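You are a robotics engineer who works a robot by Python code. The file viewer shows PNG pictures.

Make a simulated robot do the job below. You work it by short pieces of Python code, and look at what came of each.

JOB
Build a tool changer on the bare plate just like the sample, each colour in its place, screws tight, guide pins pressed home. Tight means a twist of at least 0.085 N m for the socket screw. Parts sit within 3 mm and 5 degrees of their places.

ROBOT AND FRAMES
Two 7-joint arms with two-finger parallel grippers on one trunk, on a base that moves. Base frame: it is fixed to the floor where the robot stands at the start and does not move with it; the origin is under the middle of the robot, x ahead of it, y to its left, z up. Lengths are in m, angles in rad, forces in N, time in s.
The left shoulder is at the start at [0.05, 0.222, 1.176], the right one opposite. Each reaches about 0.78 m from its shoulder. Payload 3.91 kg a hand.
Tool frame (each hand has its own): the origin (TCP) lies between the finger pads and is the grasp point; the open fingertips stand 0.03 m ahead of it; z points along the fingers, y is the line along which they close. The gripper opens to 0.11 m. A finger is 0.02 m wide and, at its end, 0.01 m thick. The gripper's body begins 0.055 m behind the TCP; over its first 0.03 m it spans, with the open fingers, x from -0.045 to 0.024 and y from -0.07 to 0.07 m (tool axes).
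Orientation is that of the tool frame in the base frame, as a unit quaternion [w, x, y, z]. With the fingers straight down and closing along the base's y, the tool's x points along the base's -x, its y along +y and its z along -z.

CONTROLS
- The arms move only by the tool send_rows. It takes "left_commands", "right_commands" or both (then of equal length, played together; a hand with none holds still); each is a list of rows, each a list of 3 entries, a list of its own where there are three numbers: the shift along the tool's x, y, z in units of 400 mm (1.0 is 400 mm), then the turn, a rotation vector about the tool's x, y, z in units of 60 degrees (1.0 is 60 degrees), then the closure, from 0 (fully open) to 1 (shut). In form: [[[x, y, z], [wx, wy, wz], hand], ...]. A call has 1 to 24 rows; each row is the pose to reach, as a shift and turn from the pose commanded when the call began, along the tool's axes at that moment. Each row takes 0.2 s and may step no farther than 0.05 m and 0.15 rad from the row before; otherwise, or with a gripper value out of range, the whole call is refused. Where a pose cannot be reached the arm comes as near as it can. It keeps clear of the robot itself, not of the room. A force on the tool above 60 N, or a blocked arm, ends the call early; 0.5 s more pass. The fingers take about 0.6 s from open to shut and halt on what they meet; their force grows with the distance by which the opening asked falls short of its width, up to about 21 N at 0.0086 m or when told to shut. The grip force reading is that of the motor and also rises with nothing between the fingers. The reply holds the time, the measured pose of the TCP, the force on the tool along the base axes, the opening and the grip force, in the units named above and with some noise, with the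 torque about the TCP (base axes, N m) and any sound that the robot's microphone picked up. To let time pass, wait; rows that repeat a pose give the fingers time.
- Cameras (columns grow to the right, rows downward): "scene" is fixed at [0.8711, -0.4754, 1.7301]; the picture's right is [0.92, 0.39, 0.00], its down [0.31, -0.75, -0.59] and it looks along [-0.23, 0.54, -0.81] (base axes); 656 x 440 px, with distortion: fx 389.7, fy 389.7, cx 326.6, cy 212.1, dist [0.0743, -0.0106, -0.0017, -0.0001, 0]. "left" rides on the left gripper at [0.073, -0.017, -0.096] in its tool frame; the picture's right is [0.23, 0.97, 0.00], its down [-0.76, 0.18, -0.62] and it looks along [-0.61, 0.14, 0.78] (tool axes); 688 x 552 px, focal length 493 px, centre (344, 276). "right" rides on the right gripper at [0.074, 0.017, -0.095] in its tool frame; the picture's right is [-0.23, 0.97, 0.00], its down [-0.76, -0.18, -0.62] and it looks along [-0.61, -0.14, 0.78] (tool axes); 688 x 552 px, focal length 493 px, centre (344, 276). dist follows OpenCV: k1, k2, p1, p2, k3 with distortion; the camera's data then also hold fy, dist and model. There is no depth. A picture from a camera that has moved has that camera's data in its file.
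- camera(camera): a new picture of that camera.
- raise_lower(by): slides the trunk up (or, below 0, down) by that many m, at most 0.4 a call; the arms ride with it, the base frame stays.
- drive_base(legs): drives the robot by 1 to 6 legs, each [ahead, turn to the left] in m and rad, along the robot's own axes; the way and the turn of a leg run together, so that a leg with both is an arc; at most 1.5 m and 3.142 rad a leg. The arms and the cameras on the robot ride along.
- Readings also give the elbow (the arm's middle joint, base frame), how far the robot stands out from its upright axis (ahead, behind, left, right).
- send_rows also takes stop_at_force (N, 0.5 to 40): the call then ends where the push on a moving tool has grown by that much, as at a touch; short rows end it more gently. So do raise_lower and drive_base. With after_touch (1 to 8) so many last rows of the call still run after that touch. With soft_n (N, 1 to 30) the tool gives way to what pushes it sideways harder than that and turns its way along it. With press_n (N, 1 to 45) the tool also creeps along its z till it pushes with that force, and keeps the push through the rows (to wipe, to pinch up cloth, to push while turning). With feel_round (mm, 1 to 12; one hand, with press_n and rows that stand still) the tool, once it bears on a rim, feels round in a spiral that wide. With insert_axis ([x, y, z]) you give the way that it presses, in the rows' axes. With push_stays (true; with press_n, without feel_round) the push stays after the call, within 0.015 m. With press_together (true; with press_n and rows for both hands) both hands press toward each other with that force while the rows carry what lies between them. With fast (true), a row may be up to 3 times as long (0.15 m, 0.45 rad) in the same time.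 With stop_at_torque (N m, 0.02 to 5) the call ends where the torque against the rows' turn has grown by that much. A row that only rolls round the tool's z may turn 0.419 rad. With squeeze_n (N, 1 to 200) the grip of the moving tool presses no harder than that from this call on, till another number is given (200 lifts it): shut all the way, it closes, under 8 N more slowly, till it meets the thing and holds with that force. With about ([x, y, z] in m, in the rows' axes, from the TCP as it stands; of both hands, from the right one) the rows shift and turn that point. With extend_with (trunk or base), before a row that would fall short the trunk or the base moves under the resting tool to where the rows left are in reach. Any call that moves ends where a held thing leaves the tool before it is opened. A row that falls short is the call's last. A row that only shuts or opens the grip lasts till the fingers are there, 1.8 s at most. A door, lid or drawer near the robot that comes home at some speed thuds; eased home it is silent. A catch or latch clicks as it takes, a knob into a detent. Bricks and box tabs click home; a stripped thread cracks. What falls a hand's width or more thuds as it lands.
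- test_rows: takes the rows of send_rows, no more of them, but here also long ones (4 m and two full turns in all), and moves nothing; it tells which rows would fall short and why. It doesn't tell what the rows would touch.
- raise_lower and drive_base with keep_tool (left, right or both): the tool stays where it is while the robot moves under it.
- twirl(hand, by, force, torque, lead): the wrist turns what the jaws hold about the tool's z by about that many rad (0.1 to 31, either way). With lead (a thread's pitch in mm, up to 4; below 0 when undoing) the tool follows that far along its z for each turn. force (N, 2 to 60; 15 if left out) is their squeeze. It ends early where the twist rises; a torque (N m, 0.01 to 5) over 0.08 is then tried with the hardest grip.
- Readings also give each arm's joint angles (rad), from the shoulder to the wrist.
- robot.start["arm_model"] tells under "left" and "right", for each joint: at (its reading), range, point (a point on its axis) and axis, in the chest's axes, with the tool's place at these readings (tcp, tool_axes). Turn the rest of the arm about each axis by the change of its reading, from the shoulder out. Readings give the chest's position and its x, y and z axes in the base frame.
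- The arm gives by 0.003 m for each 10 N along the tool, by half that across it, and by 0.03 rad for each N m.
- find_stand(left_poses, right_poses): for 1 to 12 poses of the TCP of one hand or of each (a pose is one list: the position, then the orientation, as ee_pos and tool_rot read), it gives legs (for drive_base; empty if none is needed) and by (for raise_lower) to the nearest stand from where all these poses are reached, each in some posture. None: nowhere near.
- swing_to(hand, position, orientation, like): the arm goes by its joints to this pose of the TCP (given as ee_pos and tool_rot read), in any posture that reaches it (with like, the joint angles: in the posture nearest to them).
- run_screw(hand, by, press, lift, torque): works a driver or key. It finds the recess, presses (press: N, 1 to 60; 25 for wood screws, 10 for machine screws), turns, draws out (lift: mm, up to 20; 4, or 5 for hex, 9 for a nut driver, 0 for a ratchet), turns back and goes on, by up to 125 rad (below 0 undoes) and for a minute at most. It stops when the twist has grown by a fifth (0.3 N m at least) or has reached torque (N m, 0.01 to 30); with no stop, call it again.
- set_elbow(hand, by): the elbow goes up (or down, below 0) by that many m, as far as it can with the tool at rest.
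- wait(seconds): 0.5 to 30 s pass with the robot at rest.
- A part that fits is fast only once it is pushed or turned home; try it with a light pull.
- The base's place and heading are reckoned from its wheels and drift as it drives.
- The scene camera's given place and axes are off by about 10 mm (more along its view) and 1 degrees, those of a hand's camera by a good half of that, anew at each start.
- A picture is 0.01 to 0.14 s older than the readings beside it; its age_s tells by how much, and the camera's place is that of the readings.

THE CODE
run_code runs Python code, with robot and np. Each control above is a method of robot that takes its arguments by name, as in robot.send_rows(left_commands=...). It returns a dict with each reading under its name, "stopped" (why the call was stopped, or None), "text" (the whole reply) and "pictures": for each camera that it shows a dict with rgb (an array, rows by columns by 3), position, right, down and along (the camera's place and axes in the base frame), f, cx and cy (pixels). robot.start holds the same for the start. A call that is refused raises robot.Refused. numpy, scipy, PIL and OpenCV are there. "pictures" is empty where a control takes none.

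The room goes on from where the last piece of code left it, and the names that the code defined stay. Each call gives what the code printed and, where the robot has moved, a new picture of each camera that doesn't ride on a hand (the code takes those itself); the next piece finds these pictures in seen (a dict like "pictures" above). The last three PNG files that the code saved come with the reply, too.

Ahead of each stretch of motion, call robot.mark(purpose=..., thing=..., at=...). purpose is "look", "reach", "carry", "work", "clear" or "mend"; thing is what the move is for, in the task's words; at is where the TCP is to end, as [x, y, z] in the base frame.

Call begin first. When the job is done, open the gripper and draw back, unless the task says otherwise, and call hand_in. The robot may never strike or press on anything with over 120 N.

Request:
begin()

```text
The code runs in /workdir/runs/start0.
time: 0.0
left_ee_pos: [0.3397, 0.2173, 1.1639]
left_tool_rot: [0.0, -0.002, 1.0, 0.001]
left_ft_force: [0.5, 0.6, 0.4]
left_wrist_torque: [0.0, 0.03, 0.02]
left_finger_gap: 0.11
left_gripper_force: 0.1
left_joint angles: [-0.44, 2.299, 0.857, 2.04, 2.269, -1.506, 0.908]
left_elbow: [0.1477, 0.4344, 1.3581]
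right_ee_pos: [0.402, -0.0292, 1.1695]
right_tool_rot: [0.0, -0.001, 1.0, 0.0]
right_ft_force: [-0.5, 0.1, -0.2]
right_wrist_torque: [-0.03, -0.03, -0.01]
right_finger_gap: 0.1099
right_gripper_force: 0.0
right_joint angles: [1.838, 0.29, -1.29, 1.573, -1.297, 1.916, -1.775]
right_elbow: [0.3247, -0.2868, 1.2598]
trunk travel left (down, up): [-0.418, 0.065]
robot x, y, heading: [0.0036, 0.0019, 0.006]
stands out: [0.447, 0.293, 0.507, 0.353]
chest position: [0.0005, -0.0008, 1.1752]
chest axes: [[1.0, 0.0, 0.0], [0.0, 1.0, 0.0], [0.0, 0.0, 1.0]]
at 0 s; pictures: scene
```

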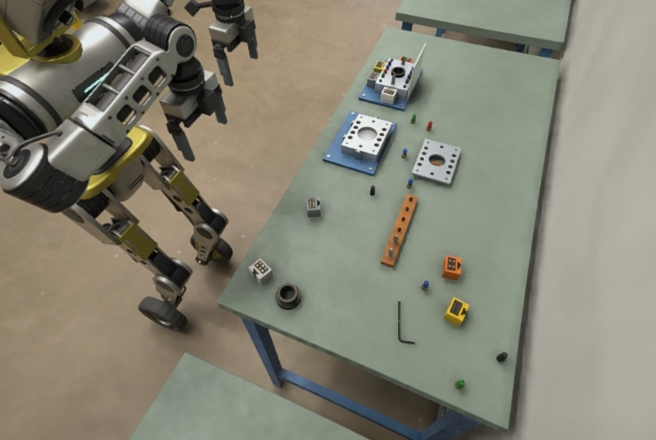

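```python
from PIL import Image
import cv2
print(robot.start.keys())
print(robot.start['arm_model'])
p=robot.start['pictures']['scene']
print({k:v for k,v in p.items() if k!='rgb'})
Image.fromarray(p['rgb']).crop((230,20,550,420)).resize((1280,1600),Image.LANCZOS).save('s.png')
for h in ['left','right']:
    r=robot.camera(camera=h)
    q=r['pictures'][h]
    print({k:v for k,v in q.items() if k!='rgb'})
    Image.fromarray(q['rgb']).save(h+'.png')
```

```text
dict_keys(['stopped', 'text', 'time', 'left_ee_pos', 'left_tool_rot', 'left_ft_force', 'left_wrist_torque', 'left_finger_gap', 'left_gripper_force', 'left_joint angles', 'left_elbow', 'right_ee_pos', 'right_tool_rot', 'right_ft_force', 'right_wrist_torque', 'right_finger_gap', 'right_gripper_force', 'right_joint angles', 'right_elbow', 'trunk travel left (down, up)', 'robot x, y, heading', 'stands out', 'chest position', 'chest axes', 'pictures', 'arm_model'])
{'left': {'at': [-0.43912, 2.2979, 0.85783, 2.03942, 2.26928, -1.50674, 0.90827], 'range': [[-1.15192, 2.96706], [-0.40143, 2.56563], [-2.56563, 2.56563], [0.03491, 2.51327], [-2.86234, 2.86234], [-2.00713, 2.00713], [-3.00197, 3.00197]], 'point': [[0.05, 0.1578, 0.0], [0.05, 0.2222, 0.0], [0.0752, 0.2889, 0.0537], [0.1507, 0.4345, 0.1837], [0.22, 0.3709, 0.1907], [0.3404, 0.2169, 0.1783], [0.3404, 0.2169, 0.1233]], 'axis': [[0.0, -1.0, 0.0], [0.9052, 0.0, -0.4251], [-0.2825, -0.7471, -0.6016], [0.4769, 0.4348, -0.7639], [-0.6149, 0.786, 0.0634], [-0.7876, -0.6161, -0.0006], [-0.0008, 0.0001, 1.0]], 'slides': [False, False, False, False, False, False, False], 'tcp': [0.3405, 0.2169, -0.0117], 'tool_axes': [[-1.0, -0.0013, -0.0008], [-0.0013, 1.0, -0.0001], [0.0008, -0.0001, -1.0]]}, 'right': {'at': [1.83853, 0.2892, -1.29032, 1.57202, -1.29748, 1.91672, -1.77465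], 'range': [[-1.15192, 2.96706], [-0.40143, 2.56563], [-2.56563, 2.56563], [0.03491, 2.51327], [-2.86234, 2.86234], [-2.00713, 2.00713], [-3.00197, 3.00197]], 'point': [[0.05, -0.1578, 0.0], [0.05, -0.2222, 0.0], [0.1325, -0.2477, 0.0226], [0.3289, -0.2887, 0.0822], [0.3649, -0.2095, 0.1186], [0.4021, -0.029, 0.185], [0.4021, -0.029, 0.13]], 'axis': [[0.0, -1.0, 0.0], [0.2645, 0.0, -0.9644], [0.9243, -0.2852, 0.2535], [-0.3303, -0.2654, 0.9058], [0.1899, 0.9213, 0.3392], [-0.9794, 0.2019, 0.0001], [0.0, 0.0001, -1.0]], 'slides': [False, False, False, False, False, False, False], 'tcp': [0.4021, -0.029, -0.005], 'tool_axes': [[-1.0, -0.0005, 0.0], [-0.0005, 1.0, 0.0001], [0.0, 0.0001, -1.0]]}}
{'position': array([ 0.8711, -0.4754,  1.7301]), 'right': array([0.9224, 0.3861, 0.    ]), 'down': array([ 0.312 , -0.7454, -0.5891]), 'along': array([-0.2274,  0.5434, -0.8081]), 'f': 389.7, 'cx': 326.6, 'cy': 212.1, 'fy': 389.7, 'dist': array([ 0.0743, -0.0106, -0.0017, -0.0001,  0.    ]), 'model': 'radial', 'age_s': 0.097}
{'position': array([0.2684, 0.1999, 1.2602]), 'right': array([-0.2289,  0.9734,  0.    ]), 'down': array([0.7612, 0.179 , 0.6234]), 'along': array([ 0.6068,  0.1427, -0.7819]), 'f': 493.1, 'cx': 344.0, 'cy': 276.0, 'age_s': 0.107}
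{'position': array([ 0.329 , -0.0114,  1.2653]), 'right': array([ 2.256e-01,  9.743e-01, -8.000e-04]), 'down': array([ 0.7627, -0.1762,  0.6222]), 'along': array([ 0.6061, -0.141 , -0.7828]), 'f': 493.1, 'cx': 344.0, 'cy': 276.0, 'age_s': 0.073}
at 0 s; pictures: s.png, left.png, right.png
```

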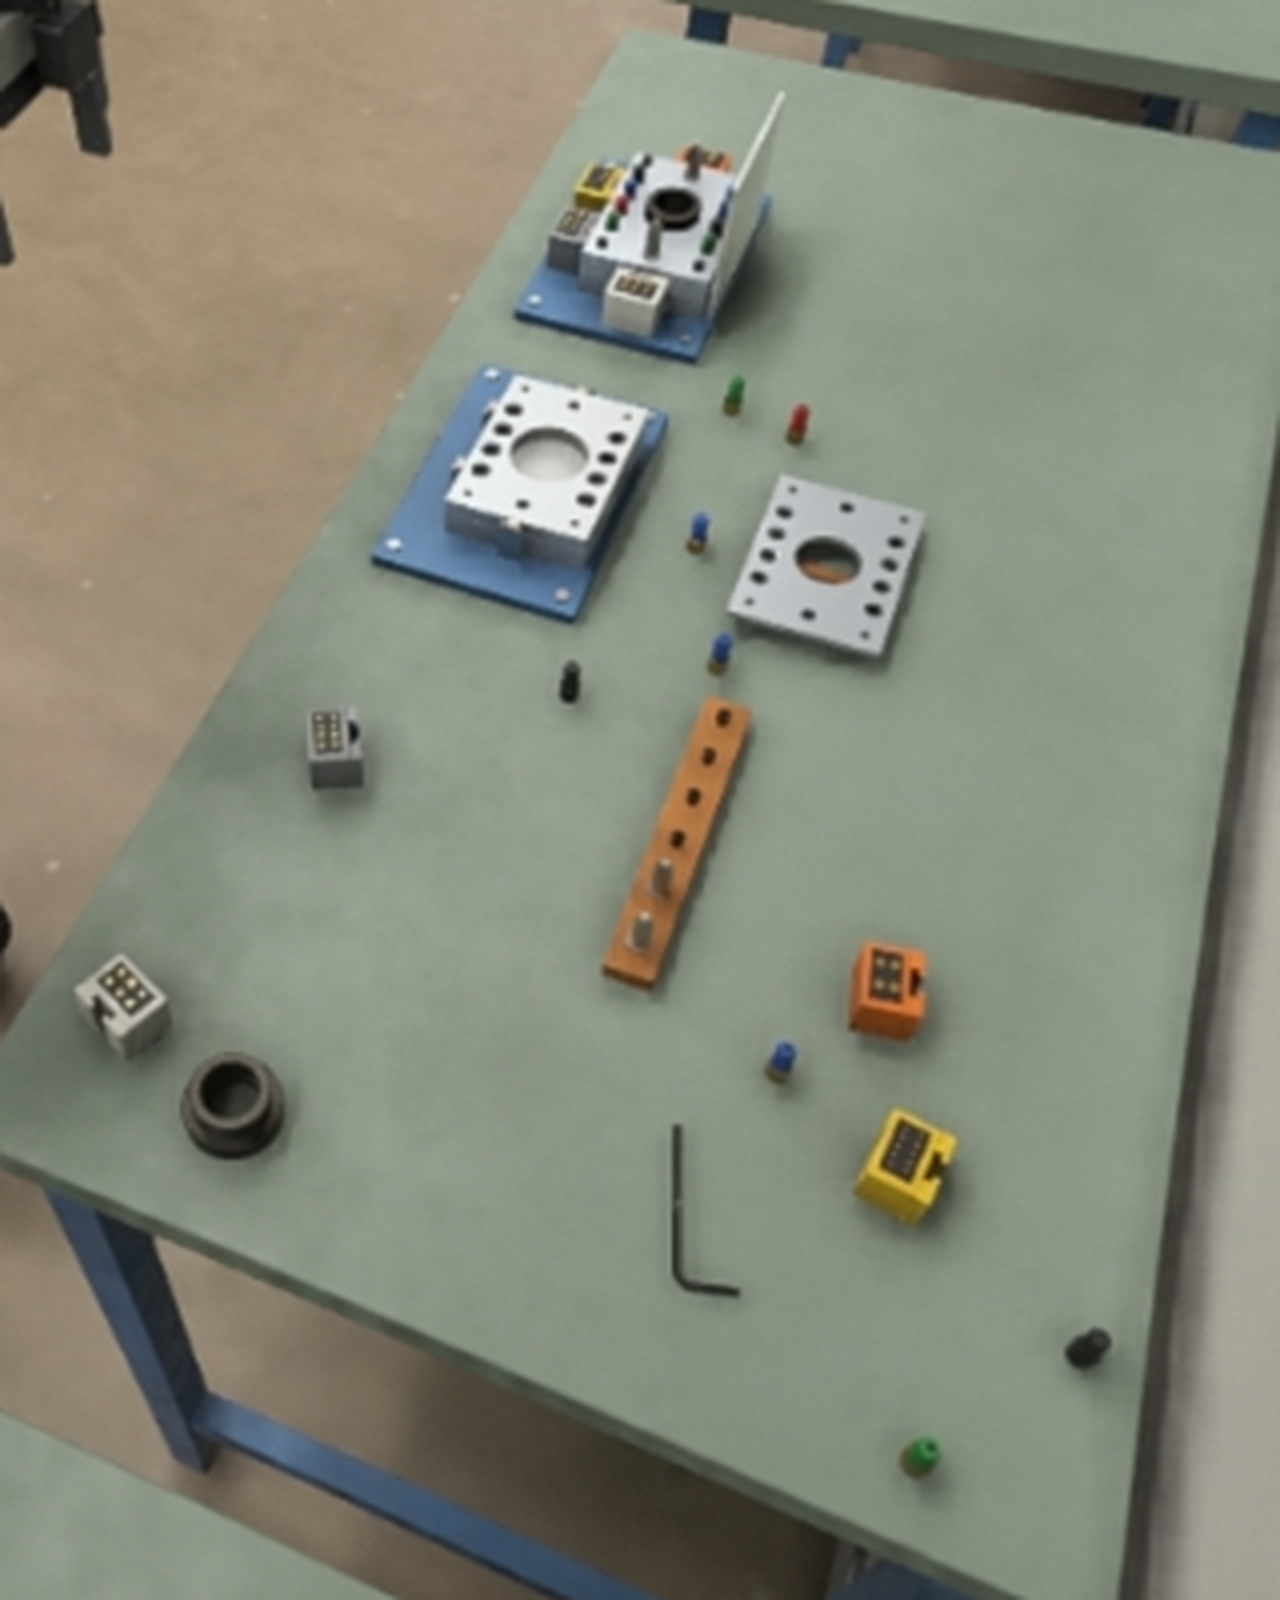

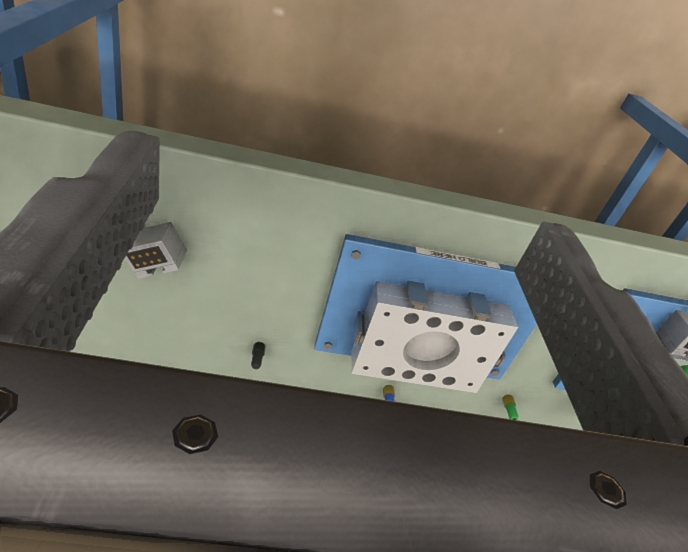

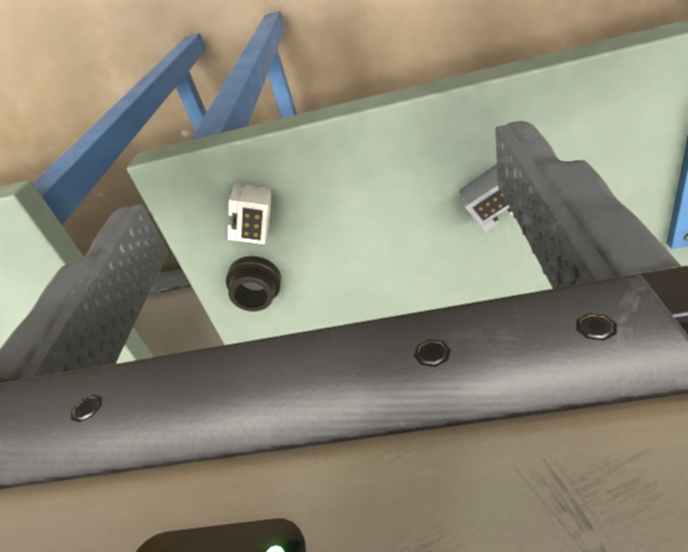

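```python
from scipy.spatial.transform import Rotation as Rot
from scipy.optimize import least_squares
import pickle, time
np.set_printoptions(precision=4,suppress=True,linewidth=150)
def q2R(q): return Rot.from_quat([q[1],q[2],q[3],q[0]]).as_matrix()
def R2q(R):
    q=Rot.from_matrix(R).as_quat(); return [q[3],q[0],q[1],q[2]]
PICS={}
def snap(cam,name=None,n=1):
    ims=[];poss=[];Rs=[];ee=[];rr=[]
    for i in range(n):
        r=robot.camera(camera=cam); p=dict(r['pictures'][cam]); ims.append(p['rgb'].astype(np.float32))
        poss.append(p['position']); Rs.append(np.array([p['right'],p['down'],p['along']]).T)
        if cam!='scene':
            ee.append(r[cam+'_ee_pos']); rr.append(q2R(r[cam+'_tool_rot']))
    p['rgb']=np.clip(np.mean(ims,0)+.5,0,255).astype(np.uint8); p['rgbf']=np.mean(ims,0)
    p['position']=np.mean(poss,0); R=Rot.from_matrix(np.array(Rs)).mean().as_matrix()
    p['right'],p['down'],p['along']=R.T
    p['cam']=cam
    if cam!='scene':
        p['ee']=np.mean(ee,0); p['R']=Rot.from_matrix(np.array(rr)).mean().as_matrix(); p['gap']=r[cam+'_finger_gap']
    p['r']={k:v for k,v in r.items() if k!='pictures'}
    if name: PICS[name]=p
    return p
def campose(p):
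    return np.array(p['position']),np.array([p['right'],p['down'],p['along']]).T
def Kof(p): return np.array([[p['f'],0,p['cx']],[0,p.get('fy',p['f']),p['cy']],[0,0,1.]])
def ray(p,uv):
    c,R=campose(p)
    d=p.get('dist')
    xy=cv2.undistortPoints(np.array([[uv]],float),Kof(p),np.array(d,float) if d is not None else None)[0,0]
    v=R@np.array([xy[0],xy[1],1.]); return c,v/np.linalg.norm(v)
def onz(p,uv,z):
    c,v=ray(p,uv); return c+v*(z-c[2])/v[2]
def proj(p,X):
    c,R=campose(p); X=np.atleast_2d(np.array(X,float)); Y=(X-c)@R
    d=p.get('dist')
    uv,_=cv2.projectPoints(Y,np.zeros(3),np.zeros(3),Kof(p),np.array(d,float) if d is not None else None)
    return uv[:,0]
def tri(obs):
    A=np.zeros((3,3));b=np.zeros(3)
    for p,uv in obs:
        c,v=ray(p,uv); M=np.eye(3)-np.outer(v,v); A+=M;b+=M@c
    X=np.linalg.solve(A,b)
    return X,[np.round(proj(p,X)[0]-uv,1) for p,uv in obs]
from PIL import ImageDraw
def crop(p,box,s,fn,grid=20,pts=None,gamma=1.0):
    x0,y0,x1,y1=box
    a=p['rgb']
    if gamma!=1: a=(255*(p['rgbf']/255)**gamma).clip(0,255).astype(np.uint8)
    im=Image.fromarray(a).crop(box).resize((int((x1-x0)*s),int((y1-y0)*s)),Image.BICUBIC)
    d=ImageDraw.Draw(im)
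    if grid:
        for x in range(-(-x0//grid)*grid,x1,grid):
            X=(x-x0+.5)*s; d.line([(X,0),(X,8)],fill=(255,255,0)); d.text((X+2,8),str(x),fill=(255,255,0))
            for y in range(-(-y0//grid)*grid,y1,grid):
                Y=(y-y0+.5)*s; d.point([(X,Y),(X+1,Y),(X,Y+1),(X-1,Y),(X,Y-1)],fill=(255,0,255))
        for y in range(-(-y0//grid)*grid,y1,grid):
            Y=(y-y0+.5)*s; d.line([(0,Y),(8,Y)],fill=(255,255,0)); d.text((10,Y-5),str(y),fill=(255,255,0))
    if pts is not None:
        for u,v in pts:
            X=(u-x0+.5)*s;Y=(v-y0+.5)*s; d.ellipse([X-1.5,Y-1.5,X+1.5,Y+1.5],fill=(255,0,0))
    if fn: im.save(fn)
    return im
S0=snap('scene','S0',12); L0=snap('left','L0',6); R0=snap('right','R0',6)
print(S0['r']['time'], R0['r']['time'])
print(tri([(S0,(323.5,159.5)),(L0,(346,236))]))
print(tri([(S0,(373.5,174)),(L0,(315,350))]))
print(tri([(S0,(218,303)),(R0,(127,166))]))
crop(S0,(345,35,445,120),12,'a.png',10)
crop(S0,(315,100,470,200),8,'b.png',10)
crop(L0,(230,220,560,430),4,'c.png')
```

```text
Traceback (most recent call last):
  File "code2", line 66, in <module>
    S0=snap('scene','S0',12); L0=snap('left','L0',6); R0=snap('right','R0',6)
                                 ~~~~^^^^^^^^^^^^^^^
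  File "code2", line 16, in snap
    ee.append(r[cam+'_ee_pos']); rr.append(q2R(r[cam+'_tool_rot']))
              ~^^^^^^^^^^^^^^^
KeyError: 'left_ee_pos'
at 0 s; pictures: none, as the robot has not moved
```

```python
r=robot.camera(camera='left'); print({k:v for k,v in r.items() if k!='pictures'})
for i in range(4):
    q=robot.camera(camera='left')['pictures']['left']; print(q['position'],q['along'],q['right'])
print([m for m in dir(robot) if not m.startswith('_')])
```

```text
{'stopped': None, 'text': 'taken', 'taken': ''}
[0.2684 0.1999 1.2602] [ 0.6068  0.1427 -0.7819] [-0.2289  0.9734  0.    ]
[0.2684 0.1999 1.2602] [ 0.6068  0.1427 -0.7819] [-0.2289  0.9734  0.    ]
[0.2684 0.1999 1.2602] [ 0.6068  0.1427 -0.7819] [-0.2289  0.9734  0.    ]
[0.2684 0.1999 1.2602] [ 0.6068  0.1427 -0.7819] [-0.2289  0.9734  0.    ]
['Refused', 'start']
at 0 s; pictures: none, as the robot has not moved
```

```python
def snap(cam,name=None,n=1):
    ims=[]
    for i in range(n):
        r=robot.camera(camera=cam); p=dict(r['pictures'][cam]); ims.append(p['rgb'].astype(np.float32))
    p['rgb']=np.clip(np.mean(ims,0)+.5,0,255).astype(np.uint8); p['rgbf']=np.mean(ims,0)
    p['cam']=cam; p['sd']=np.std(ims,0).mean()
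    if name: PICS[name]=p
    return p
S0=snap('scene','S0',12); L0=snap('left','L0',6); R0=snap('right','R0',6)
print(S0['sd'],L0['sd'],R0['sd'])
print(tri([(S0,(323.5,159.5)),(L0,(346,236))]))
print(tri([(S0,(373.5,174)),(L0,(315,350))]))
print(tri([(S0,(218,303)),(R0,(127,166))]))
crop(S0,(345,35,445,120),12,'a.png',10)
crop(S0,(315,100,470,200),8,'b.png',10)
crop(L0,(230,220,560,430),4,'c.png')
```

```text
0.71615094 5.3403473 2.70518
(array([0.5377, 0.2728, 0.8633]), [array([-3. ,  2.7]), array([ 7.5, 10.1])])
(array([0.6988, 0.2729, 0.8672]), [array([-2.5,  2.8]), array([5.6, 7.5])])
(array([ 0.4847, -0.2381,  0.8583]), [array([-4.5,  1.3]), array([11.5,  5.2])])
at 0 s; pictures: a.png, b.png, c.png
```

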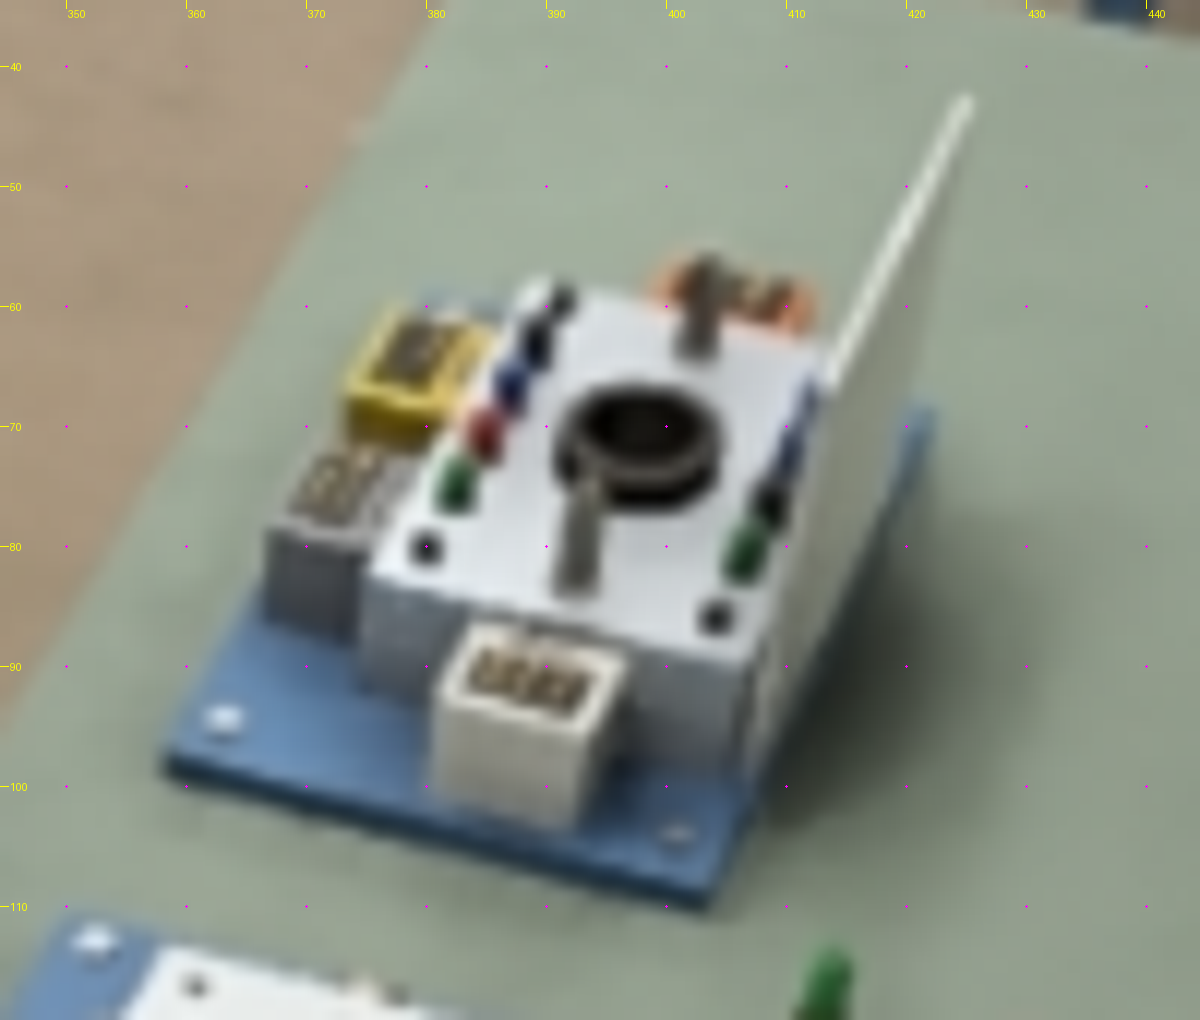

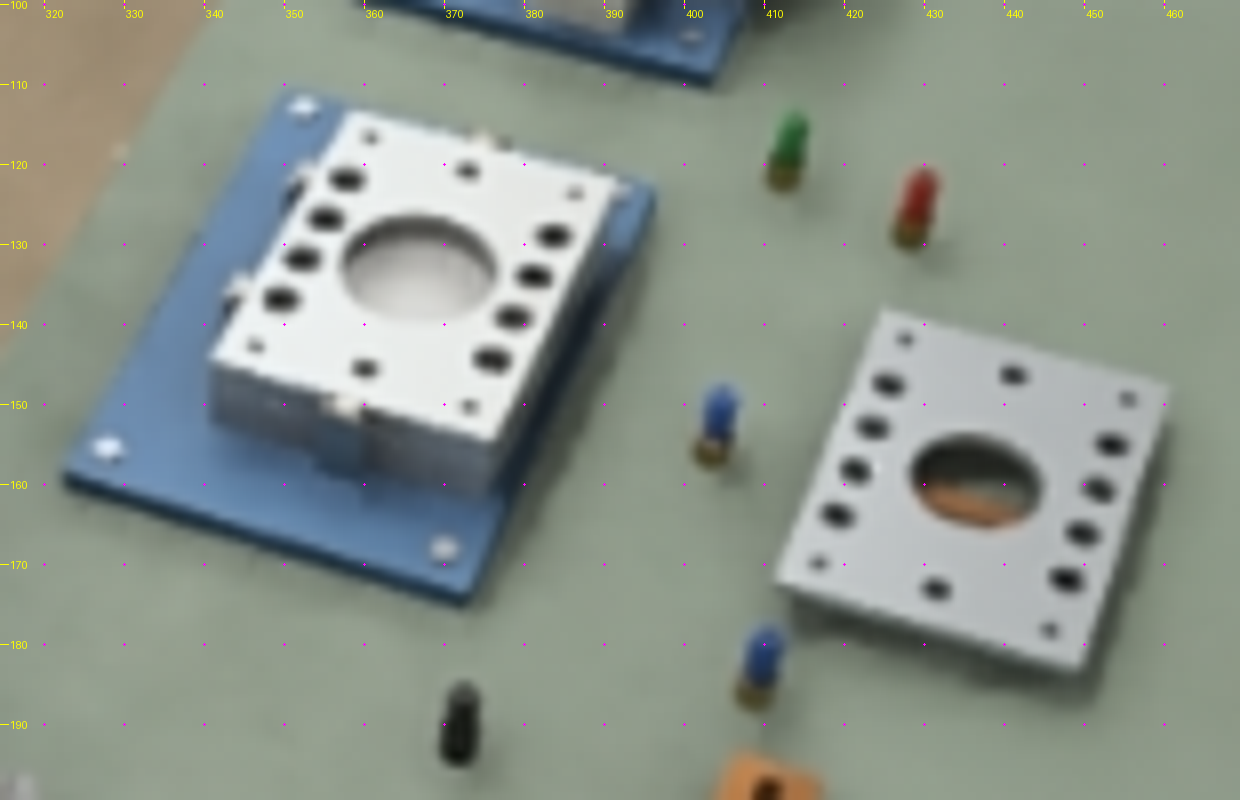

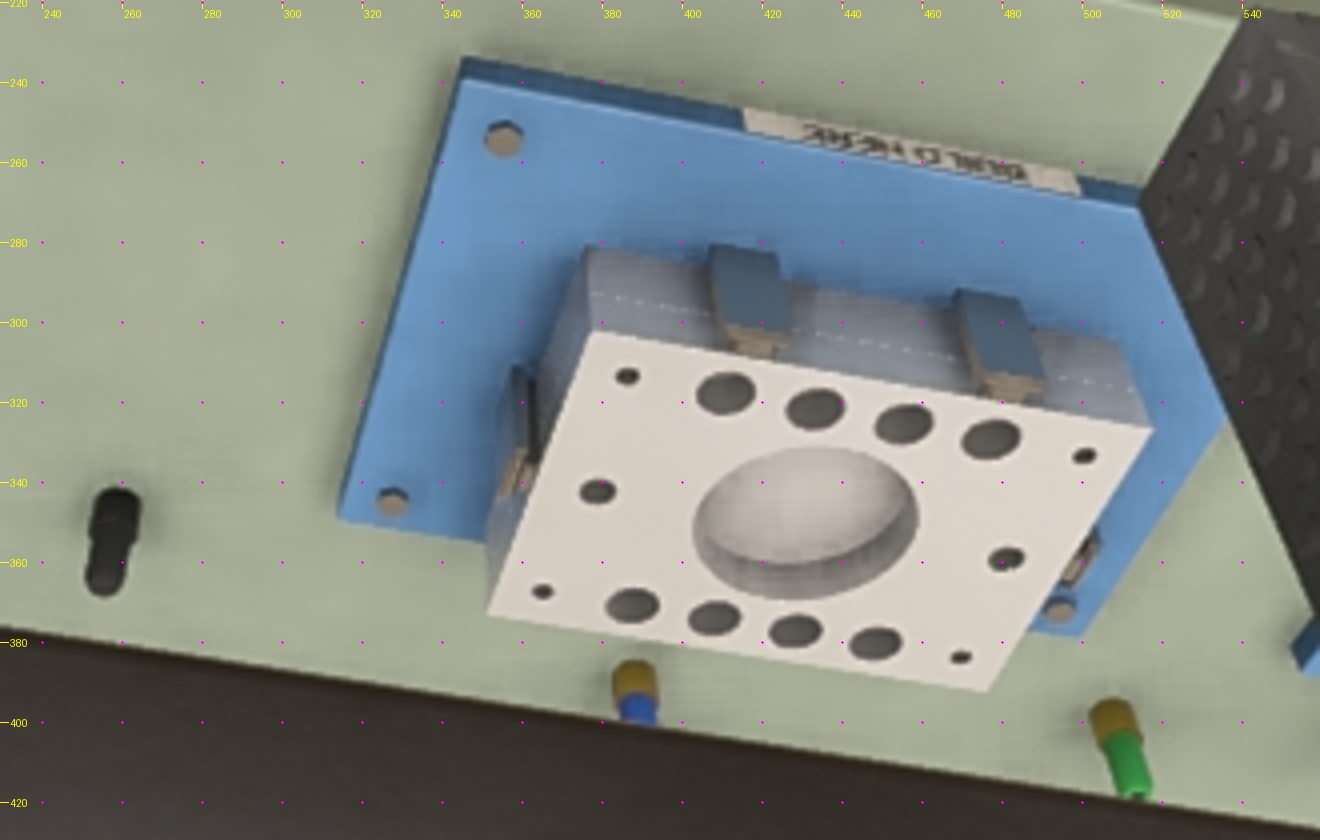

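```python
ZT=0.86
items=dict(green1=(412.5,121.5,0),red=(428.3,128.7,0),blue1=(403.5,156,0),blue2=(408.8,186,0),black1=(372,193,0),blue3=(424.7,287,0),black2=(500,358,0),green2=(459.5,385,0),
 ring=(288,297,0.01),white=(260.5,267,.035),grey=(313,203,.035),orange=(452.5,264,.035),yellow=(457.5,308,.035),cover=(436.5,159.5,.02),block=(367,133,.04),sample=(398,72,.05),
 s1=(410.6,199,.02),s2=(407,209,.02),s3=(403,219,.02),s4=(399,229.5,.02),p1=(395,241,.02),p2=(390.5,254,.02),keyend=(399,301,0),keybend=(399,341,0),keyshort=(414.5,343,0),
 t1=(218,303,0),t2=(387,28,0),t3=(560,60,0),t4=(510,428,0))
for k,(u,v,h) in items.items(): print(k,onz(S0,(u,v),ZT+h))
crop(S0,(365,185,485,355),8,'a.png',10)
crop(S0,(235,185,335,320),8,'b.png',10)
crop(R0,(200,150,540,330),4,'c.png')
```

```text
green1 [0.7448 0.5594 0.86  ]
red [0.8012 0.545  0.86  ]
blue1 [0.7618 0.3973 0.86  ]
blue2 [0.8096 0.2876 0.86  ]
black1 [0.72   0.2222 0.86  ]
blue3 [ 0.9306 -0.0052  0.86  ]
black2 [ 1.1165 -0.1033  0.86  ]
green2 [ 1.0484 -0.1911  0.86  ]
ring [ 0.6408 -0.1599  0.87  ]
white [ 0.5528 -0.1254  0.895 ]
grey [0.5905 0.1    0.895 ]
orange [0.9743 0.0604 0.895 ]
yellow [ 1.0071 -0.0453  0.895 ]
cover [0.8583 0.4003 0.88  ]
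block [0.6359 0.4086 0.9   ]
sample [0.6368 0.726  0.91  ]
s1 [0.8283 0.2268 0.88  ]
s2 [0.8286 0.1898 0.88  ]
s3 [0.828  0.1536 0.88  ]
s4 [0.8278 0.1173 0.88  ]
p1 [0.8284 0.0794 0.88  ]
p2 [0.8291 0.0383 0.88  ]
keyend [ 0.8839 -0.0638  0.86  ]
keybend [ 0.91   -0.1539  0.86  ]
keyshort [ 0.9424 -0.1447  0.86  ]
t1 [ 0.4934 -0.232   0.86  ]
t2 [0.4945 1.0653 0.86  ]
t3 [1.1521 1.0796 0.86  ]
t4 [ 1.1502 -0.2288  0.86  ]
at 0 s; pictures: a.png, b.png, c.png
```

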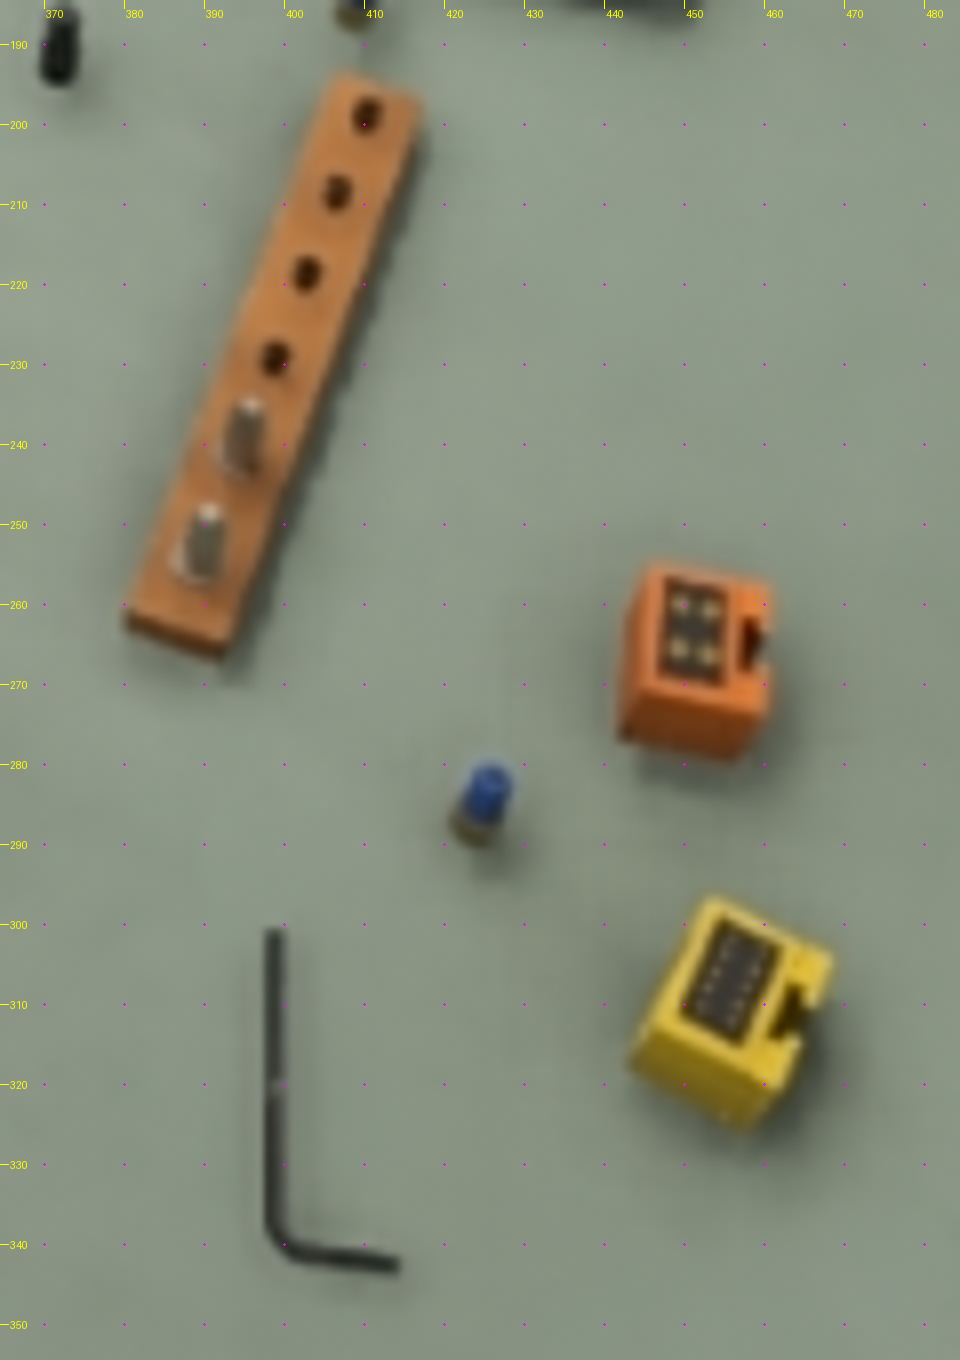

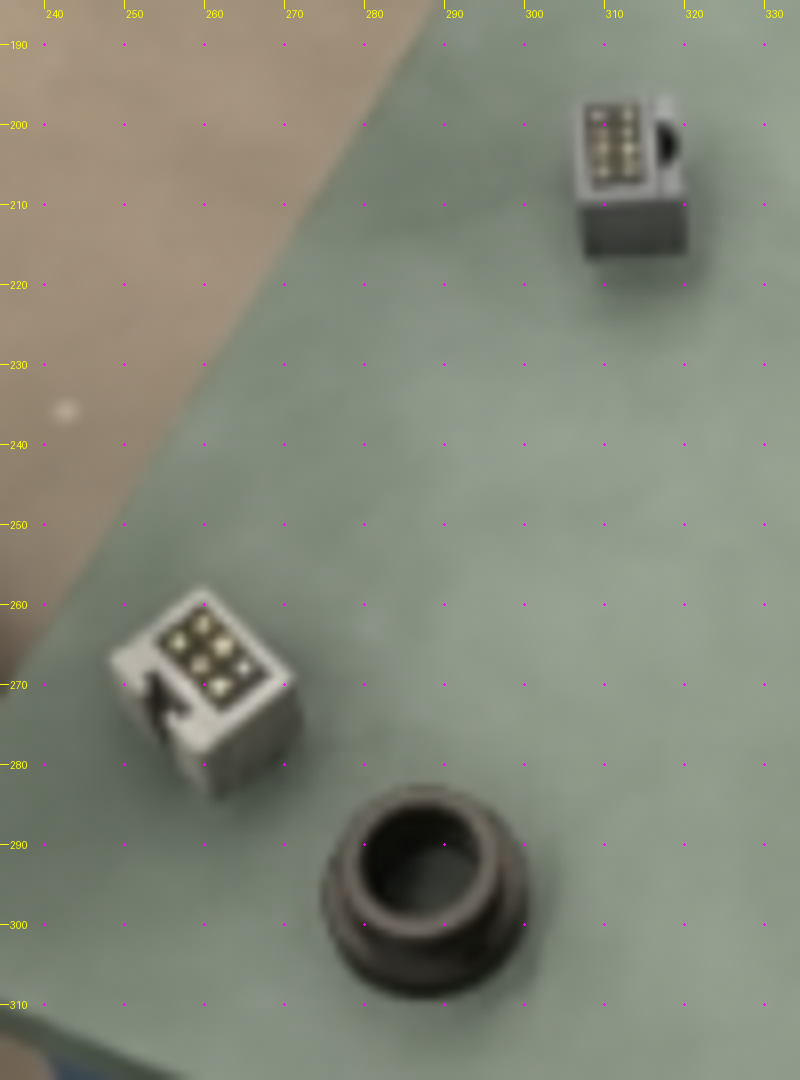

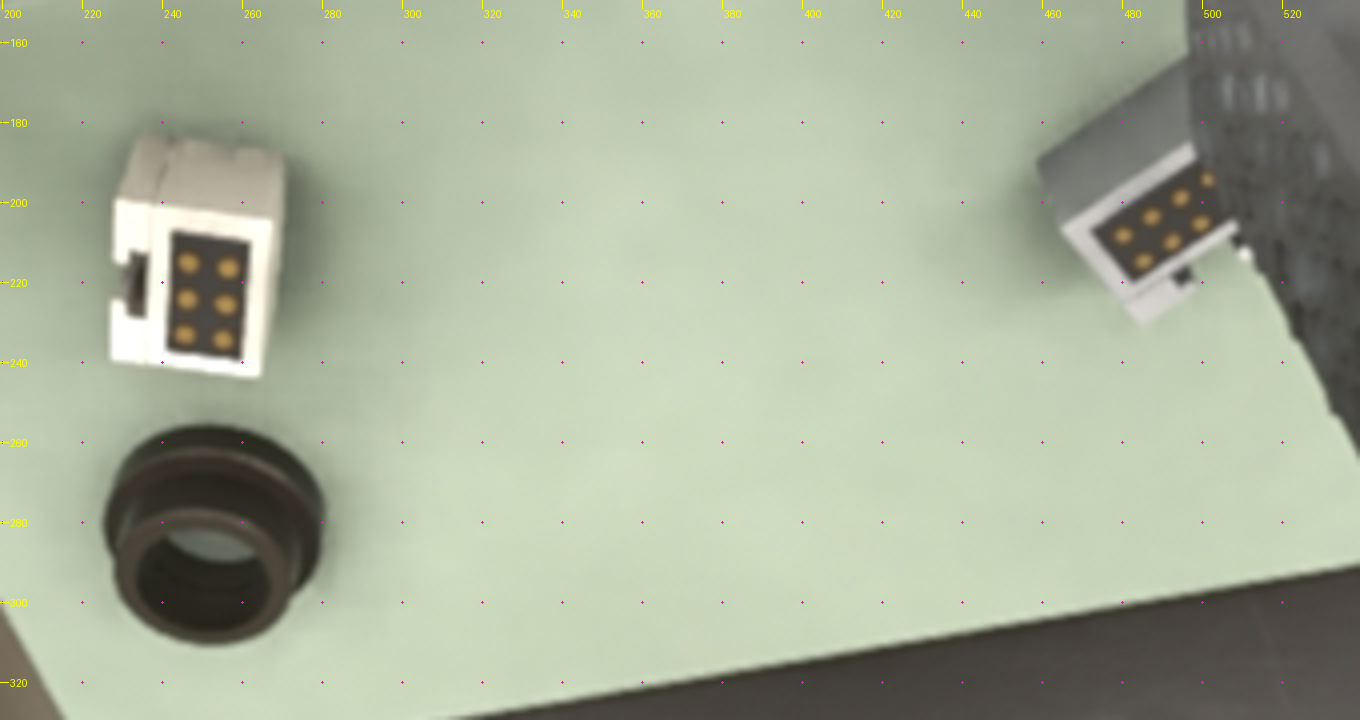

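```python
RD=np.diag([-1.,1,-1])
def Rz(a): return Rot.from_euler('z',a,degrees=True).as_matrix()
def Ry(a): return Rot.from_euler('y',a,degrees=True).as_matrix()
def Rx(a): return Rot.from_euler('x',a,degrees=True).as_matrix()
def TR(yaw=0,tilt=0): # fingers down, tilted forward by tilt, heading yaw
    return Rz(yaw)@Ry(-tilt)@RD
def pose(p,R): return list(map(float,p))+list(map(float,R2q(R)))
print(TR(0,30))
for nm,p in [('black2',(1.115,-.105,.895)),('green2',(1.048,-.19,.895)),('yellow',(1.007,-.045,.9)),('orange',(.974,.06,.9)),('blue3',(.93,0,.895)),('cover',(.858,.4,.9)),('block',(.636,.409,.94))]:
    for t in (0,30,50):
        t0=time.time()
        r=robot.find_stand(right_poses=[pose(p,TR(0,t))]); print(nm,t,r['text'].replace('\n',' | '),round(time.time()-t0,1))
print(onz(S0,(185,353),.86),onz(S0,(368,439),.86),onz(S0,(397,13),.86))
crop(S0,(0,0,280,350),4,'a.png',20)
```

```text
[[-0.866  0.     0.5  ]
 [ 0.     1.     0.   ]
 [-0.5    0.    -0.866]]
black2 0 legs: None | by: None 0.5
black2 30 legs: [[0.0, 0.244], [0.3092, 0.0], [0.0, 1.326]] | by: -0.1 0.4
black2 50 legs: [[0.0, 0.244], [0.3092, 0.0], [0.0, 0.279]] | by: -0.1 0.5
green2 0 legs: None | by: None 0.5
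green2 30 legs: [[0.0, 0.244], [0.3092, 0.0], [0.0, 0.279]] | by: -0.1 0.4
green2 50 legs: [[0.0, 0.244], [0.3092, 0.0], [0.0, 0.279]] | by: -0.1 0.4
yellow 0 legs: [[0.0, 0.244], [0.3092, 0.0], [0.0, 0.279]] | by: -0.1 0.4
yellow 30 legs: [[0.0, 0.244], [0.3092, 0.0], [0.0, 0.279]] | by: 0.0 0.5
yellow 50 legs: [[0.0, 0.244], [0.3092, 0.0], [0.0, 0.017]] | by: -0.1 0.6
orange 0 legs: [[0.0, 0.244], [0.3092, 0.0], [0.0, 1.326]] | by: 0.0 0.5
orange 30 legs: [[0.0, 0.244], [0.3092, 0.0], [0.0, 0.279]] | by: 0.0 0.4
orange 50 legs: [[0.0, 0.464], [0.3354, 0.0], [0.0, -0.202]] | by: 0.0 0.4
blue3 0 legs: [[0.0, 0.464], [0.3354, 0.0], [0.0, 0.059]] | by: -0.1 0.4
blue3 30 legs: [[0.0, 0.244], [0.3092, 0.0], [0.0, 0.017]] | by: 0.0 0.5
blue3 50 legs: [[0.0, 0.464], [0.3354, 0.0], [0.0, -0.464]] | by: 0.0 0.4
cover 0 legs: [[0.0, 0.895], [0.4802, 0.0], [0.0, -0.372]] | by: 0.0 0.6
cover 30 legs: [[0.0, 0.983], [0.5408, 0.0], [0.0, -0.983]] | by: 0.0 0.4
cover 50 legs: [[0.0, 0.895], [0.4802, 0.0], [0.0, -0.895]] | by: 0.0 0.4
block 0 legs: [[0.0, 0.785], [0.4243, 0.0], [0.0, -0.785]] | by: 0.0 0.2
block 30 legs: [[0.0, 0.644], [0.375, 0.0], [0.0, -0.644]] | by: 0.0 0.2
block 50 legs: [[0.0, 1.107], [0.3354, 0.0], [0.0, -1.107]] | by: 0.0 0.2
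[ 0.4899 -0.3556  0.86  ] [ 0.9065 -0.3549  0.86  ] [0.4983 1.1911 0.86  ]
at 0 s; pictures: scene, a.png
```

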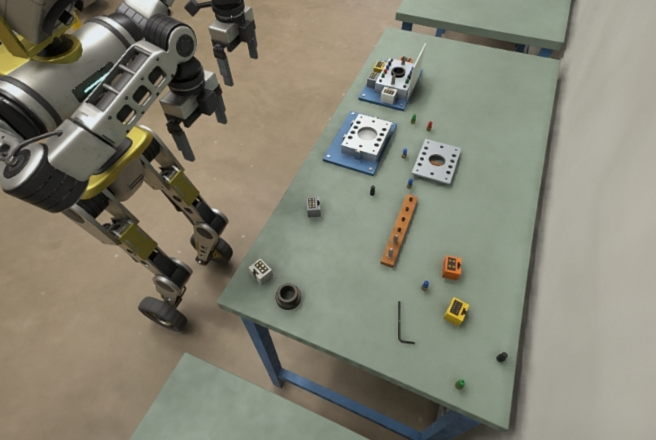

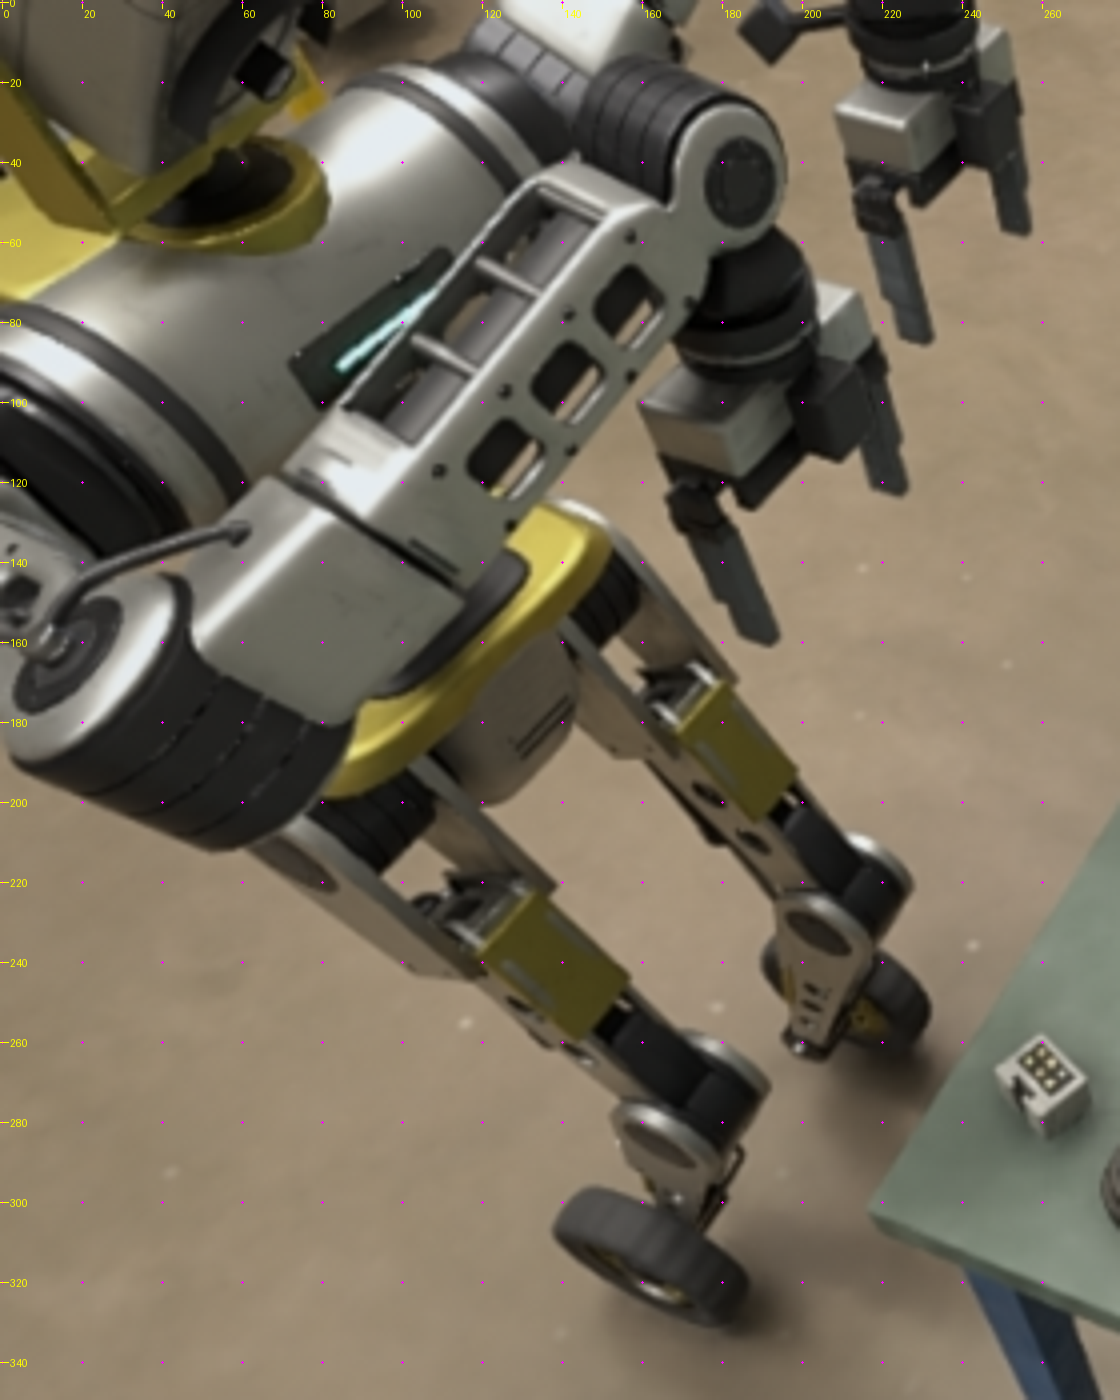

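```python
AM=robot.start['arm_model']
def rodr(a,t):
    K=np.array([[0,-a[2],a[1]],[a[2],0,-a[0]],[-a[1],a[0],0]]); return np.eye(3)+np.sin(t)*K+(1-np.cos(t))*K@K
for h in AM:
    m=AM[h]; m['A']=np.array(m['axis'])/np.linalg.norm(m['axis'],axis=1)[:,None]; m['P']=np.array(m['point']); m['lo'],m['hi']=np.array(m['range']).T
    m['R0']=Rot.from_matrix(np.array(m['tool_axes']).T).as_matrix()
def fk(h,q,full=False):
    m=AM[h]; R=np.eye(3);t=np.zeros(3); pts=[];ax=[]
    for i in range(7):
        pts.append(R@m['P'][i]+t); ax.append(R@m['A'][i])
        Ri=rodr(m['A'][i],q[i]-m['at'][i]); ti=m['P'][i]-Ri@m['P'][i]
        t=R@ti+t; R=R@Ri
    p=R@np.array(m['tcp'])+t; Rt=R@m['R0']
    return (p,Rt,np.array(pts),np.array(ax)) if full else (p,Rt)
def ik(h,p,R,q0,it=60,center=0.02):
    m=AM[h]; q=np.array(q0,float); mid=(m['lo']+m['hi'])/2; half=(m['hi']-m['lo'])/2
    for k in range(it):
        pp,RR,pts,ax=fk(h,q,True)
        e=np.r_[p-pp,0.3*cv2.Rodrigues(R@RR.T)[0].ravel()]
        if np.linalg.norm(e)<2e-4 and k>3: break
        J=np.vstack([np.cross(ax,pp-pts).T,0.3*ax.T])
        Ji=J.T@np.linalg.inv(J@J.T+2e-4*np.eye(6))
        dq=Ji@e+(np.eye(7)-Ji@J)@(-center*5*((q-mid)/half)**5)
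        s=np.abs(dq).max()
        if s>.3: dq*=.3/s
        q=np.clip(q+dq,m['lo']+.02,m['hi']-.02)
    return q,np.linalg.norm(e)
def tochest(st,p,R):
    Rc=Rz(st[2]); return Rc.T@(np.array(p)-[st[0],st[1],st[3]]),Rc.T@R
rng=np.random.default_rng(0)
def ikall(h,st,p,R,n=10):
    pc,Rc=tochest(st,p,R); m=AM[h]; out=[]
    for i in range(n):
        q0=m['at'] if i==0 else rng.uniform(m['lo'],m['hi'])
        q,e=ik(h,pc,Rc,q0)
        if e<1e-3: out.append((np.minimum(q-m['lo'],m['hi']-q).min(),q,fk(h,q,True)[2][3]))
    return sorted(out,key=lambda x:-x[0])
st=(0.32,0.19,18,1.15)
for h,nm,p,R in [('right','black2',(1.10,-.103,.905),TR(-5,40)@Rz(180)),('right','green2',(1.035,-.187,.905),TR(-15,35)@Rz(180)),('right','yellow',(1.007,-.045,.91),TR(0,0)),('right','orange',(.974,.06,.91),TR(15,0)),('right','white',(.553,-.125,.91),TR(-20,0)),('right','grey',(.59,.1,.91),TR(20,0)),('right','ring',(.64,-.16,.91),TR(0,0)),('right','orangeP',(.636,.49,.95),TR(90,0)),('right','fit',(.67,.42,.95),TR(90,40)@Rz(180)),('right','fit',(.67,.42,.95),TR(90,0)),('left','cover',(.858,.4,.91),TR(90,0)),('left','cover',(.858,.4,.91),TR(-90,0)),('left','blk',(.636,.41,.95),TR(90,0)),('left','blk',(.636,.41,.95),TR(-90,0))]:
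    o=ikall(h,st,p,R)
    pc,Rc=tochest(st,p,R); q,e=ik(h,pc,Rc,AM[h]['at'])
    print(h,nm,len(o),'near',q.round(2),round(e,4))
    for x in o[:1]: print('    ',round(x[0],2),x[1].round(2),x[2].round(2))
```

```text
right black2 5 near [ 2.95  0.93 -2.55  2.28  0.39  0.07 -1.17] 0.7563
     0.64 [ 1.14  0.79 -0.97  0.77 -2.22  0.88  0.39] [ 0.25 -0.42 -0.08]
right green2 4 near [ 1.86  1.04 -2.44  1.13 -1.69  0.59 -2.98] 0.7246
     0.51 [ 0.82  0.98 -0.57  1.07 -2.35  1.11  0.49] [ 0.19 -0.46 -0.11]
right yellow 1 near [ 1.47  0.65 -1.56  0.56 -1.57  1.48 -2.93] 0.0002
     0.08 [ 1.47  0.65 -1.56  0.56 -1.57  1.48 -2.93] [ 0.3  -0.39 -0.02]
right orange 3 near [ 1.44  0.64 -1.49  0.91 -1.65  1.51 -2.82] 0.0001
     0.3 [ 1.22  0.57 -0.94  0.91  1.07 -1.71  0.26] [ 0.3  -0.37 -0.08]
right white 0 near [ 0.89  2.36 -1.53  2.49 -1.78  0.96 -2.07] 0.097
right grey 0 near [ 1.44  0.98 -1.71  2.49 -1.82  1.51 -1.54] 0.0505
right ring 8 near [ 1.28  2.08 -1.6   2.36 -1.67  1.27 -2.54] 0.0001
     0.15 [ 1.9   2.16 -1.98  2.36  1.35 -1.61  0.55] [-0.09 -0.48 -0.06]
right orangeP 0 near [ 1.59 -0.38 -1.64  0.99 -1.51  1.51 -2.98] 0.0149
right fit 7 near [ 1.39  0.31 -1.56  1.84 -1.97  0.91  0.35] 0.0001
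     0.68 [ 1.39  0.31 -1.56  1.84 -1.97  0.91  0.35] [ 0.34 -0.29 -0.05]
right fit 4 near [ 1.54 -0.1  -1.56  1.33 -1.61  1.57 -2.97] 0.0001
     0.04 [ 1.56 -0.1  -1.59  1.33 -1.58  1.55 -2.97] [ 0.34 -0.17 -0.  ]
left cover 1 near [-1.13  2.55  0.98  1.21  2.04 -1.12  2.14] 0.2808
     0.42 [ 1.46  0.01 -1.52  0.73 -1.68  1.52 -1.17] [ 0.35  0.21 -0.03]
left cover 3 near [-1.13  2.55  0.99  1.21  2.03 -1.12 -1.  ] 0.2809
     0.41 [ 1.54  0.01 -1.73  0.73 -1.47  1.44  1.97] [ 0.35  0.21 -0.01]
left blk 4 near [-1.07  2.55  0.96  2.06  1.83 -1.09  2.59] 0.0252
     0.46 [ 1.72  0.66 -1.77  2.05 -1.52  1.42 -0.5 ] [0.3  0.39 0.03]
left blk 3 near [-1.08  2.55  0.98  2.06  1.82 -1.11 -0.55] 0.0216
     0.18 [ 1.22  0.62 -1.21  2.05  1.38 -1.83 -0.53] [ 0.29  0.38 -0.08]
at 0 s; pictures: none, as the robot has not moved
```

```python
def arcs(legs,s=(0,0,0)):
    x,y,t=s
    for d,a in legs:
        c=d*np.sinc(a/2/np.pi); x+=c*np.cos(t+a/2); y+=c*np.sin(t+a/2); t+=a
    return np.array([x,y,t])
print(onz(L0,(300,176),.86),onz(R0,(400,110),.86))
goal=np.array([0.297,0.222,np.radians(31)])
s=least_squares(lambda v:arcs([[0.07,v[0]],[v[1],v[2]]])-goal,[.8,.3,-.2]).x
legs=[[0.07,float(s[0])],[float(s[1]),float(s[2])]]; print(legs)
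robot.mark(purpose='reach',thing='parts of the tool changer on the table',at=[0.657,0.404,1.17])
r=robot.drive_base(legs=legs); LAST=r; print(r['text'])
L1=snap('left','L1',8); R1=snap('right','R1',6)
Image.fromarray(L1['rgb']).save('a.png');Image.fromarray(R1['rgb']).save('b.png')
```

```text
[0.4767 0.2085 0.86  ] [0.4821 0.0004 0.86  ]
[[0.07, 0.8407068742600764], [0.3060139981252118, -0.2996548061418342]]
time: 4.5
left_ee_pos: [0.4774, 0.5807, 1.1645]
left_tool_rot: [0.0, -0.266, 0.964, 0.001]
left_ft_force: [-0.2, 0.6, 0.0]
left_wrist_torque: [0.0, -0.01, 0.0]
left_finger_gap: 0.11
left_gripper_force: 0.1
left_joint angles: [-0.438, 2.299, 0.857, 2.039, 2.271, -1.506, 0.908]
left_elbow: [0.2035, 0.6701, 1.3597]
right_ee_pos: [0.6565, 0.3997, 1.171]
right_tool_rot: [0.0, -0.267, 0.964, 0.0]
right_ft_force: [-0.2, -0.8, 0.5]
right_wrist_torque: [0.01, 0.0, -0.01]
right_finger_gap: 0.1099
right_gripper_force: 0.1
right_joint angles: [1.838, 0.29, -1.29, 1.573, -1.297, 1.918, -1.775]
right_elbow: [0.7299, 0.1372, 1.26]
trunk travel left (down, up): [-0.418, 0.065]
robot x, y, heading: [0.2924, 0.2189, 0.536]
stands out: [0.447, 0.293, 0.506, 0.353]
chest position: [0.296, 0.2194, 1.1758]
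chest axes: [[0.8586, 0.5126, -0.0003], [-0.5126, 0.8586, 0.0], [0.0003, 0.0002, 1.0]]
at 5 s; pictures: scene, a.png, b.png
```

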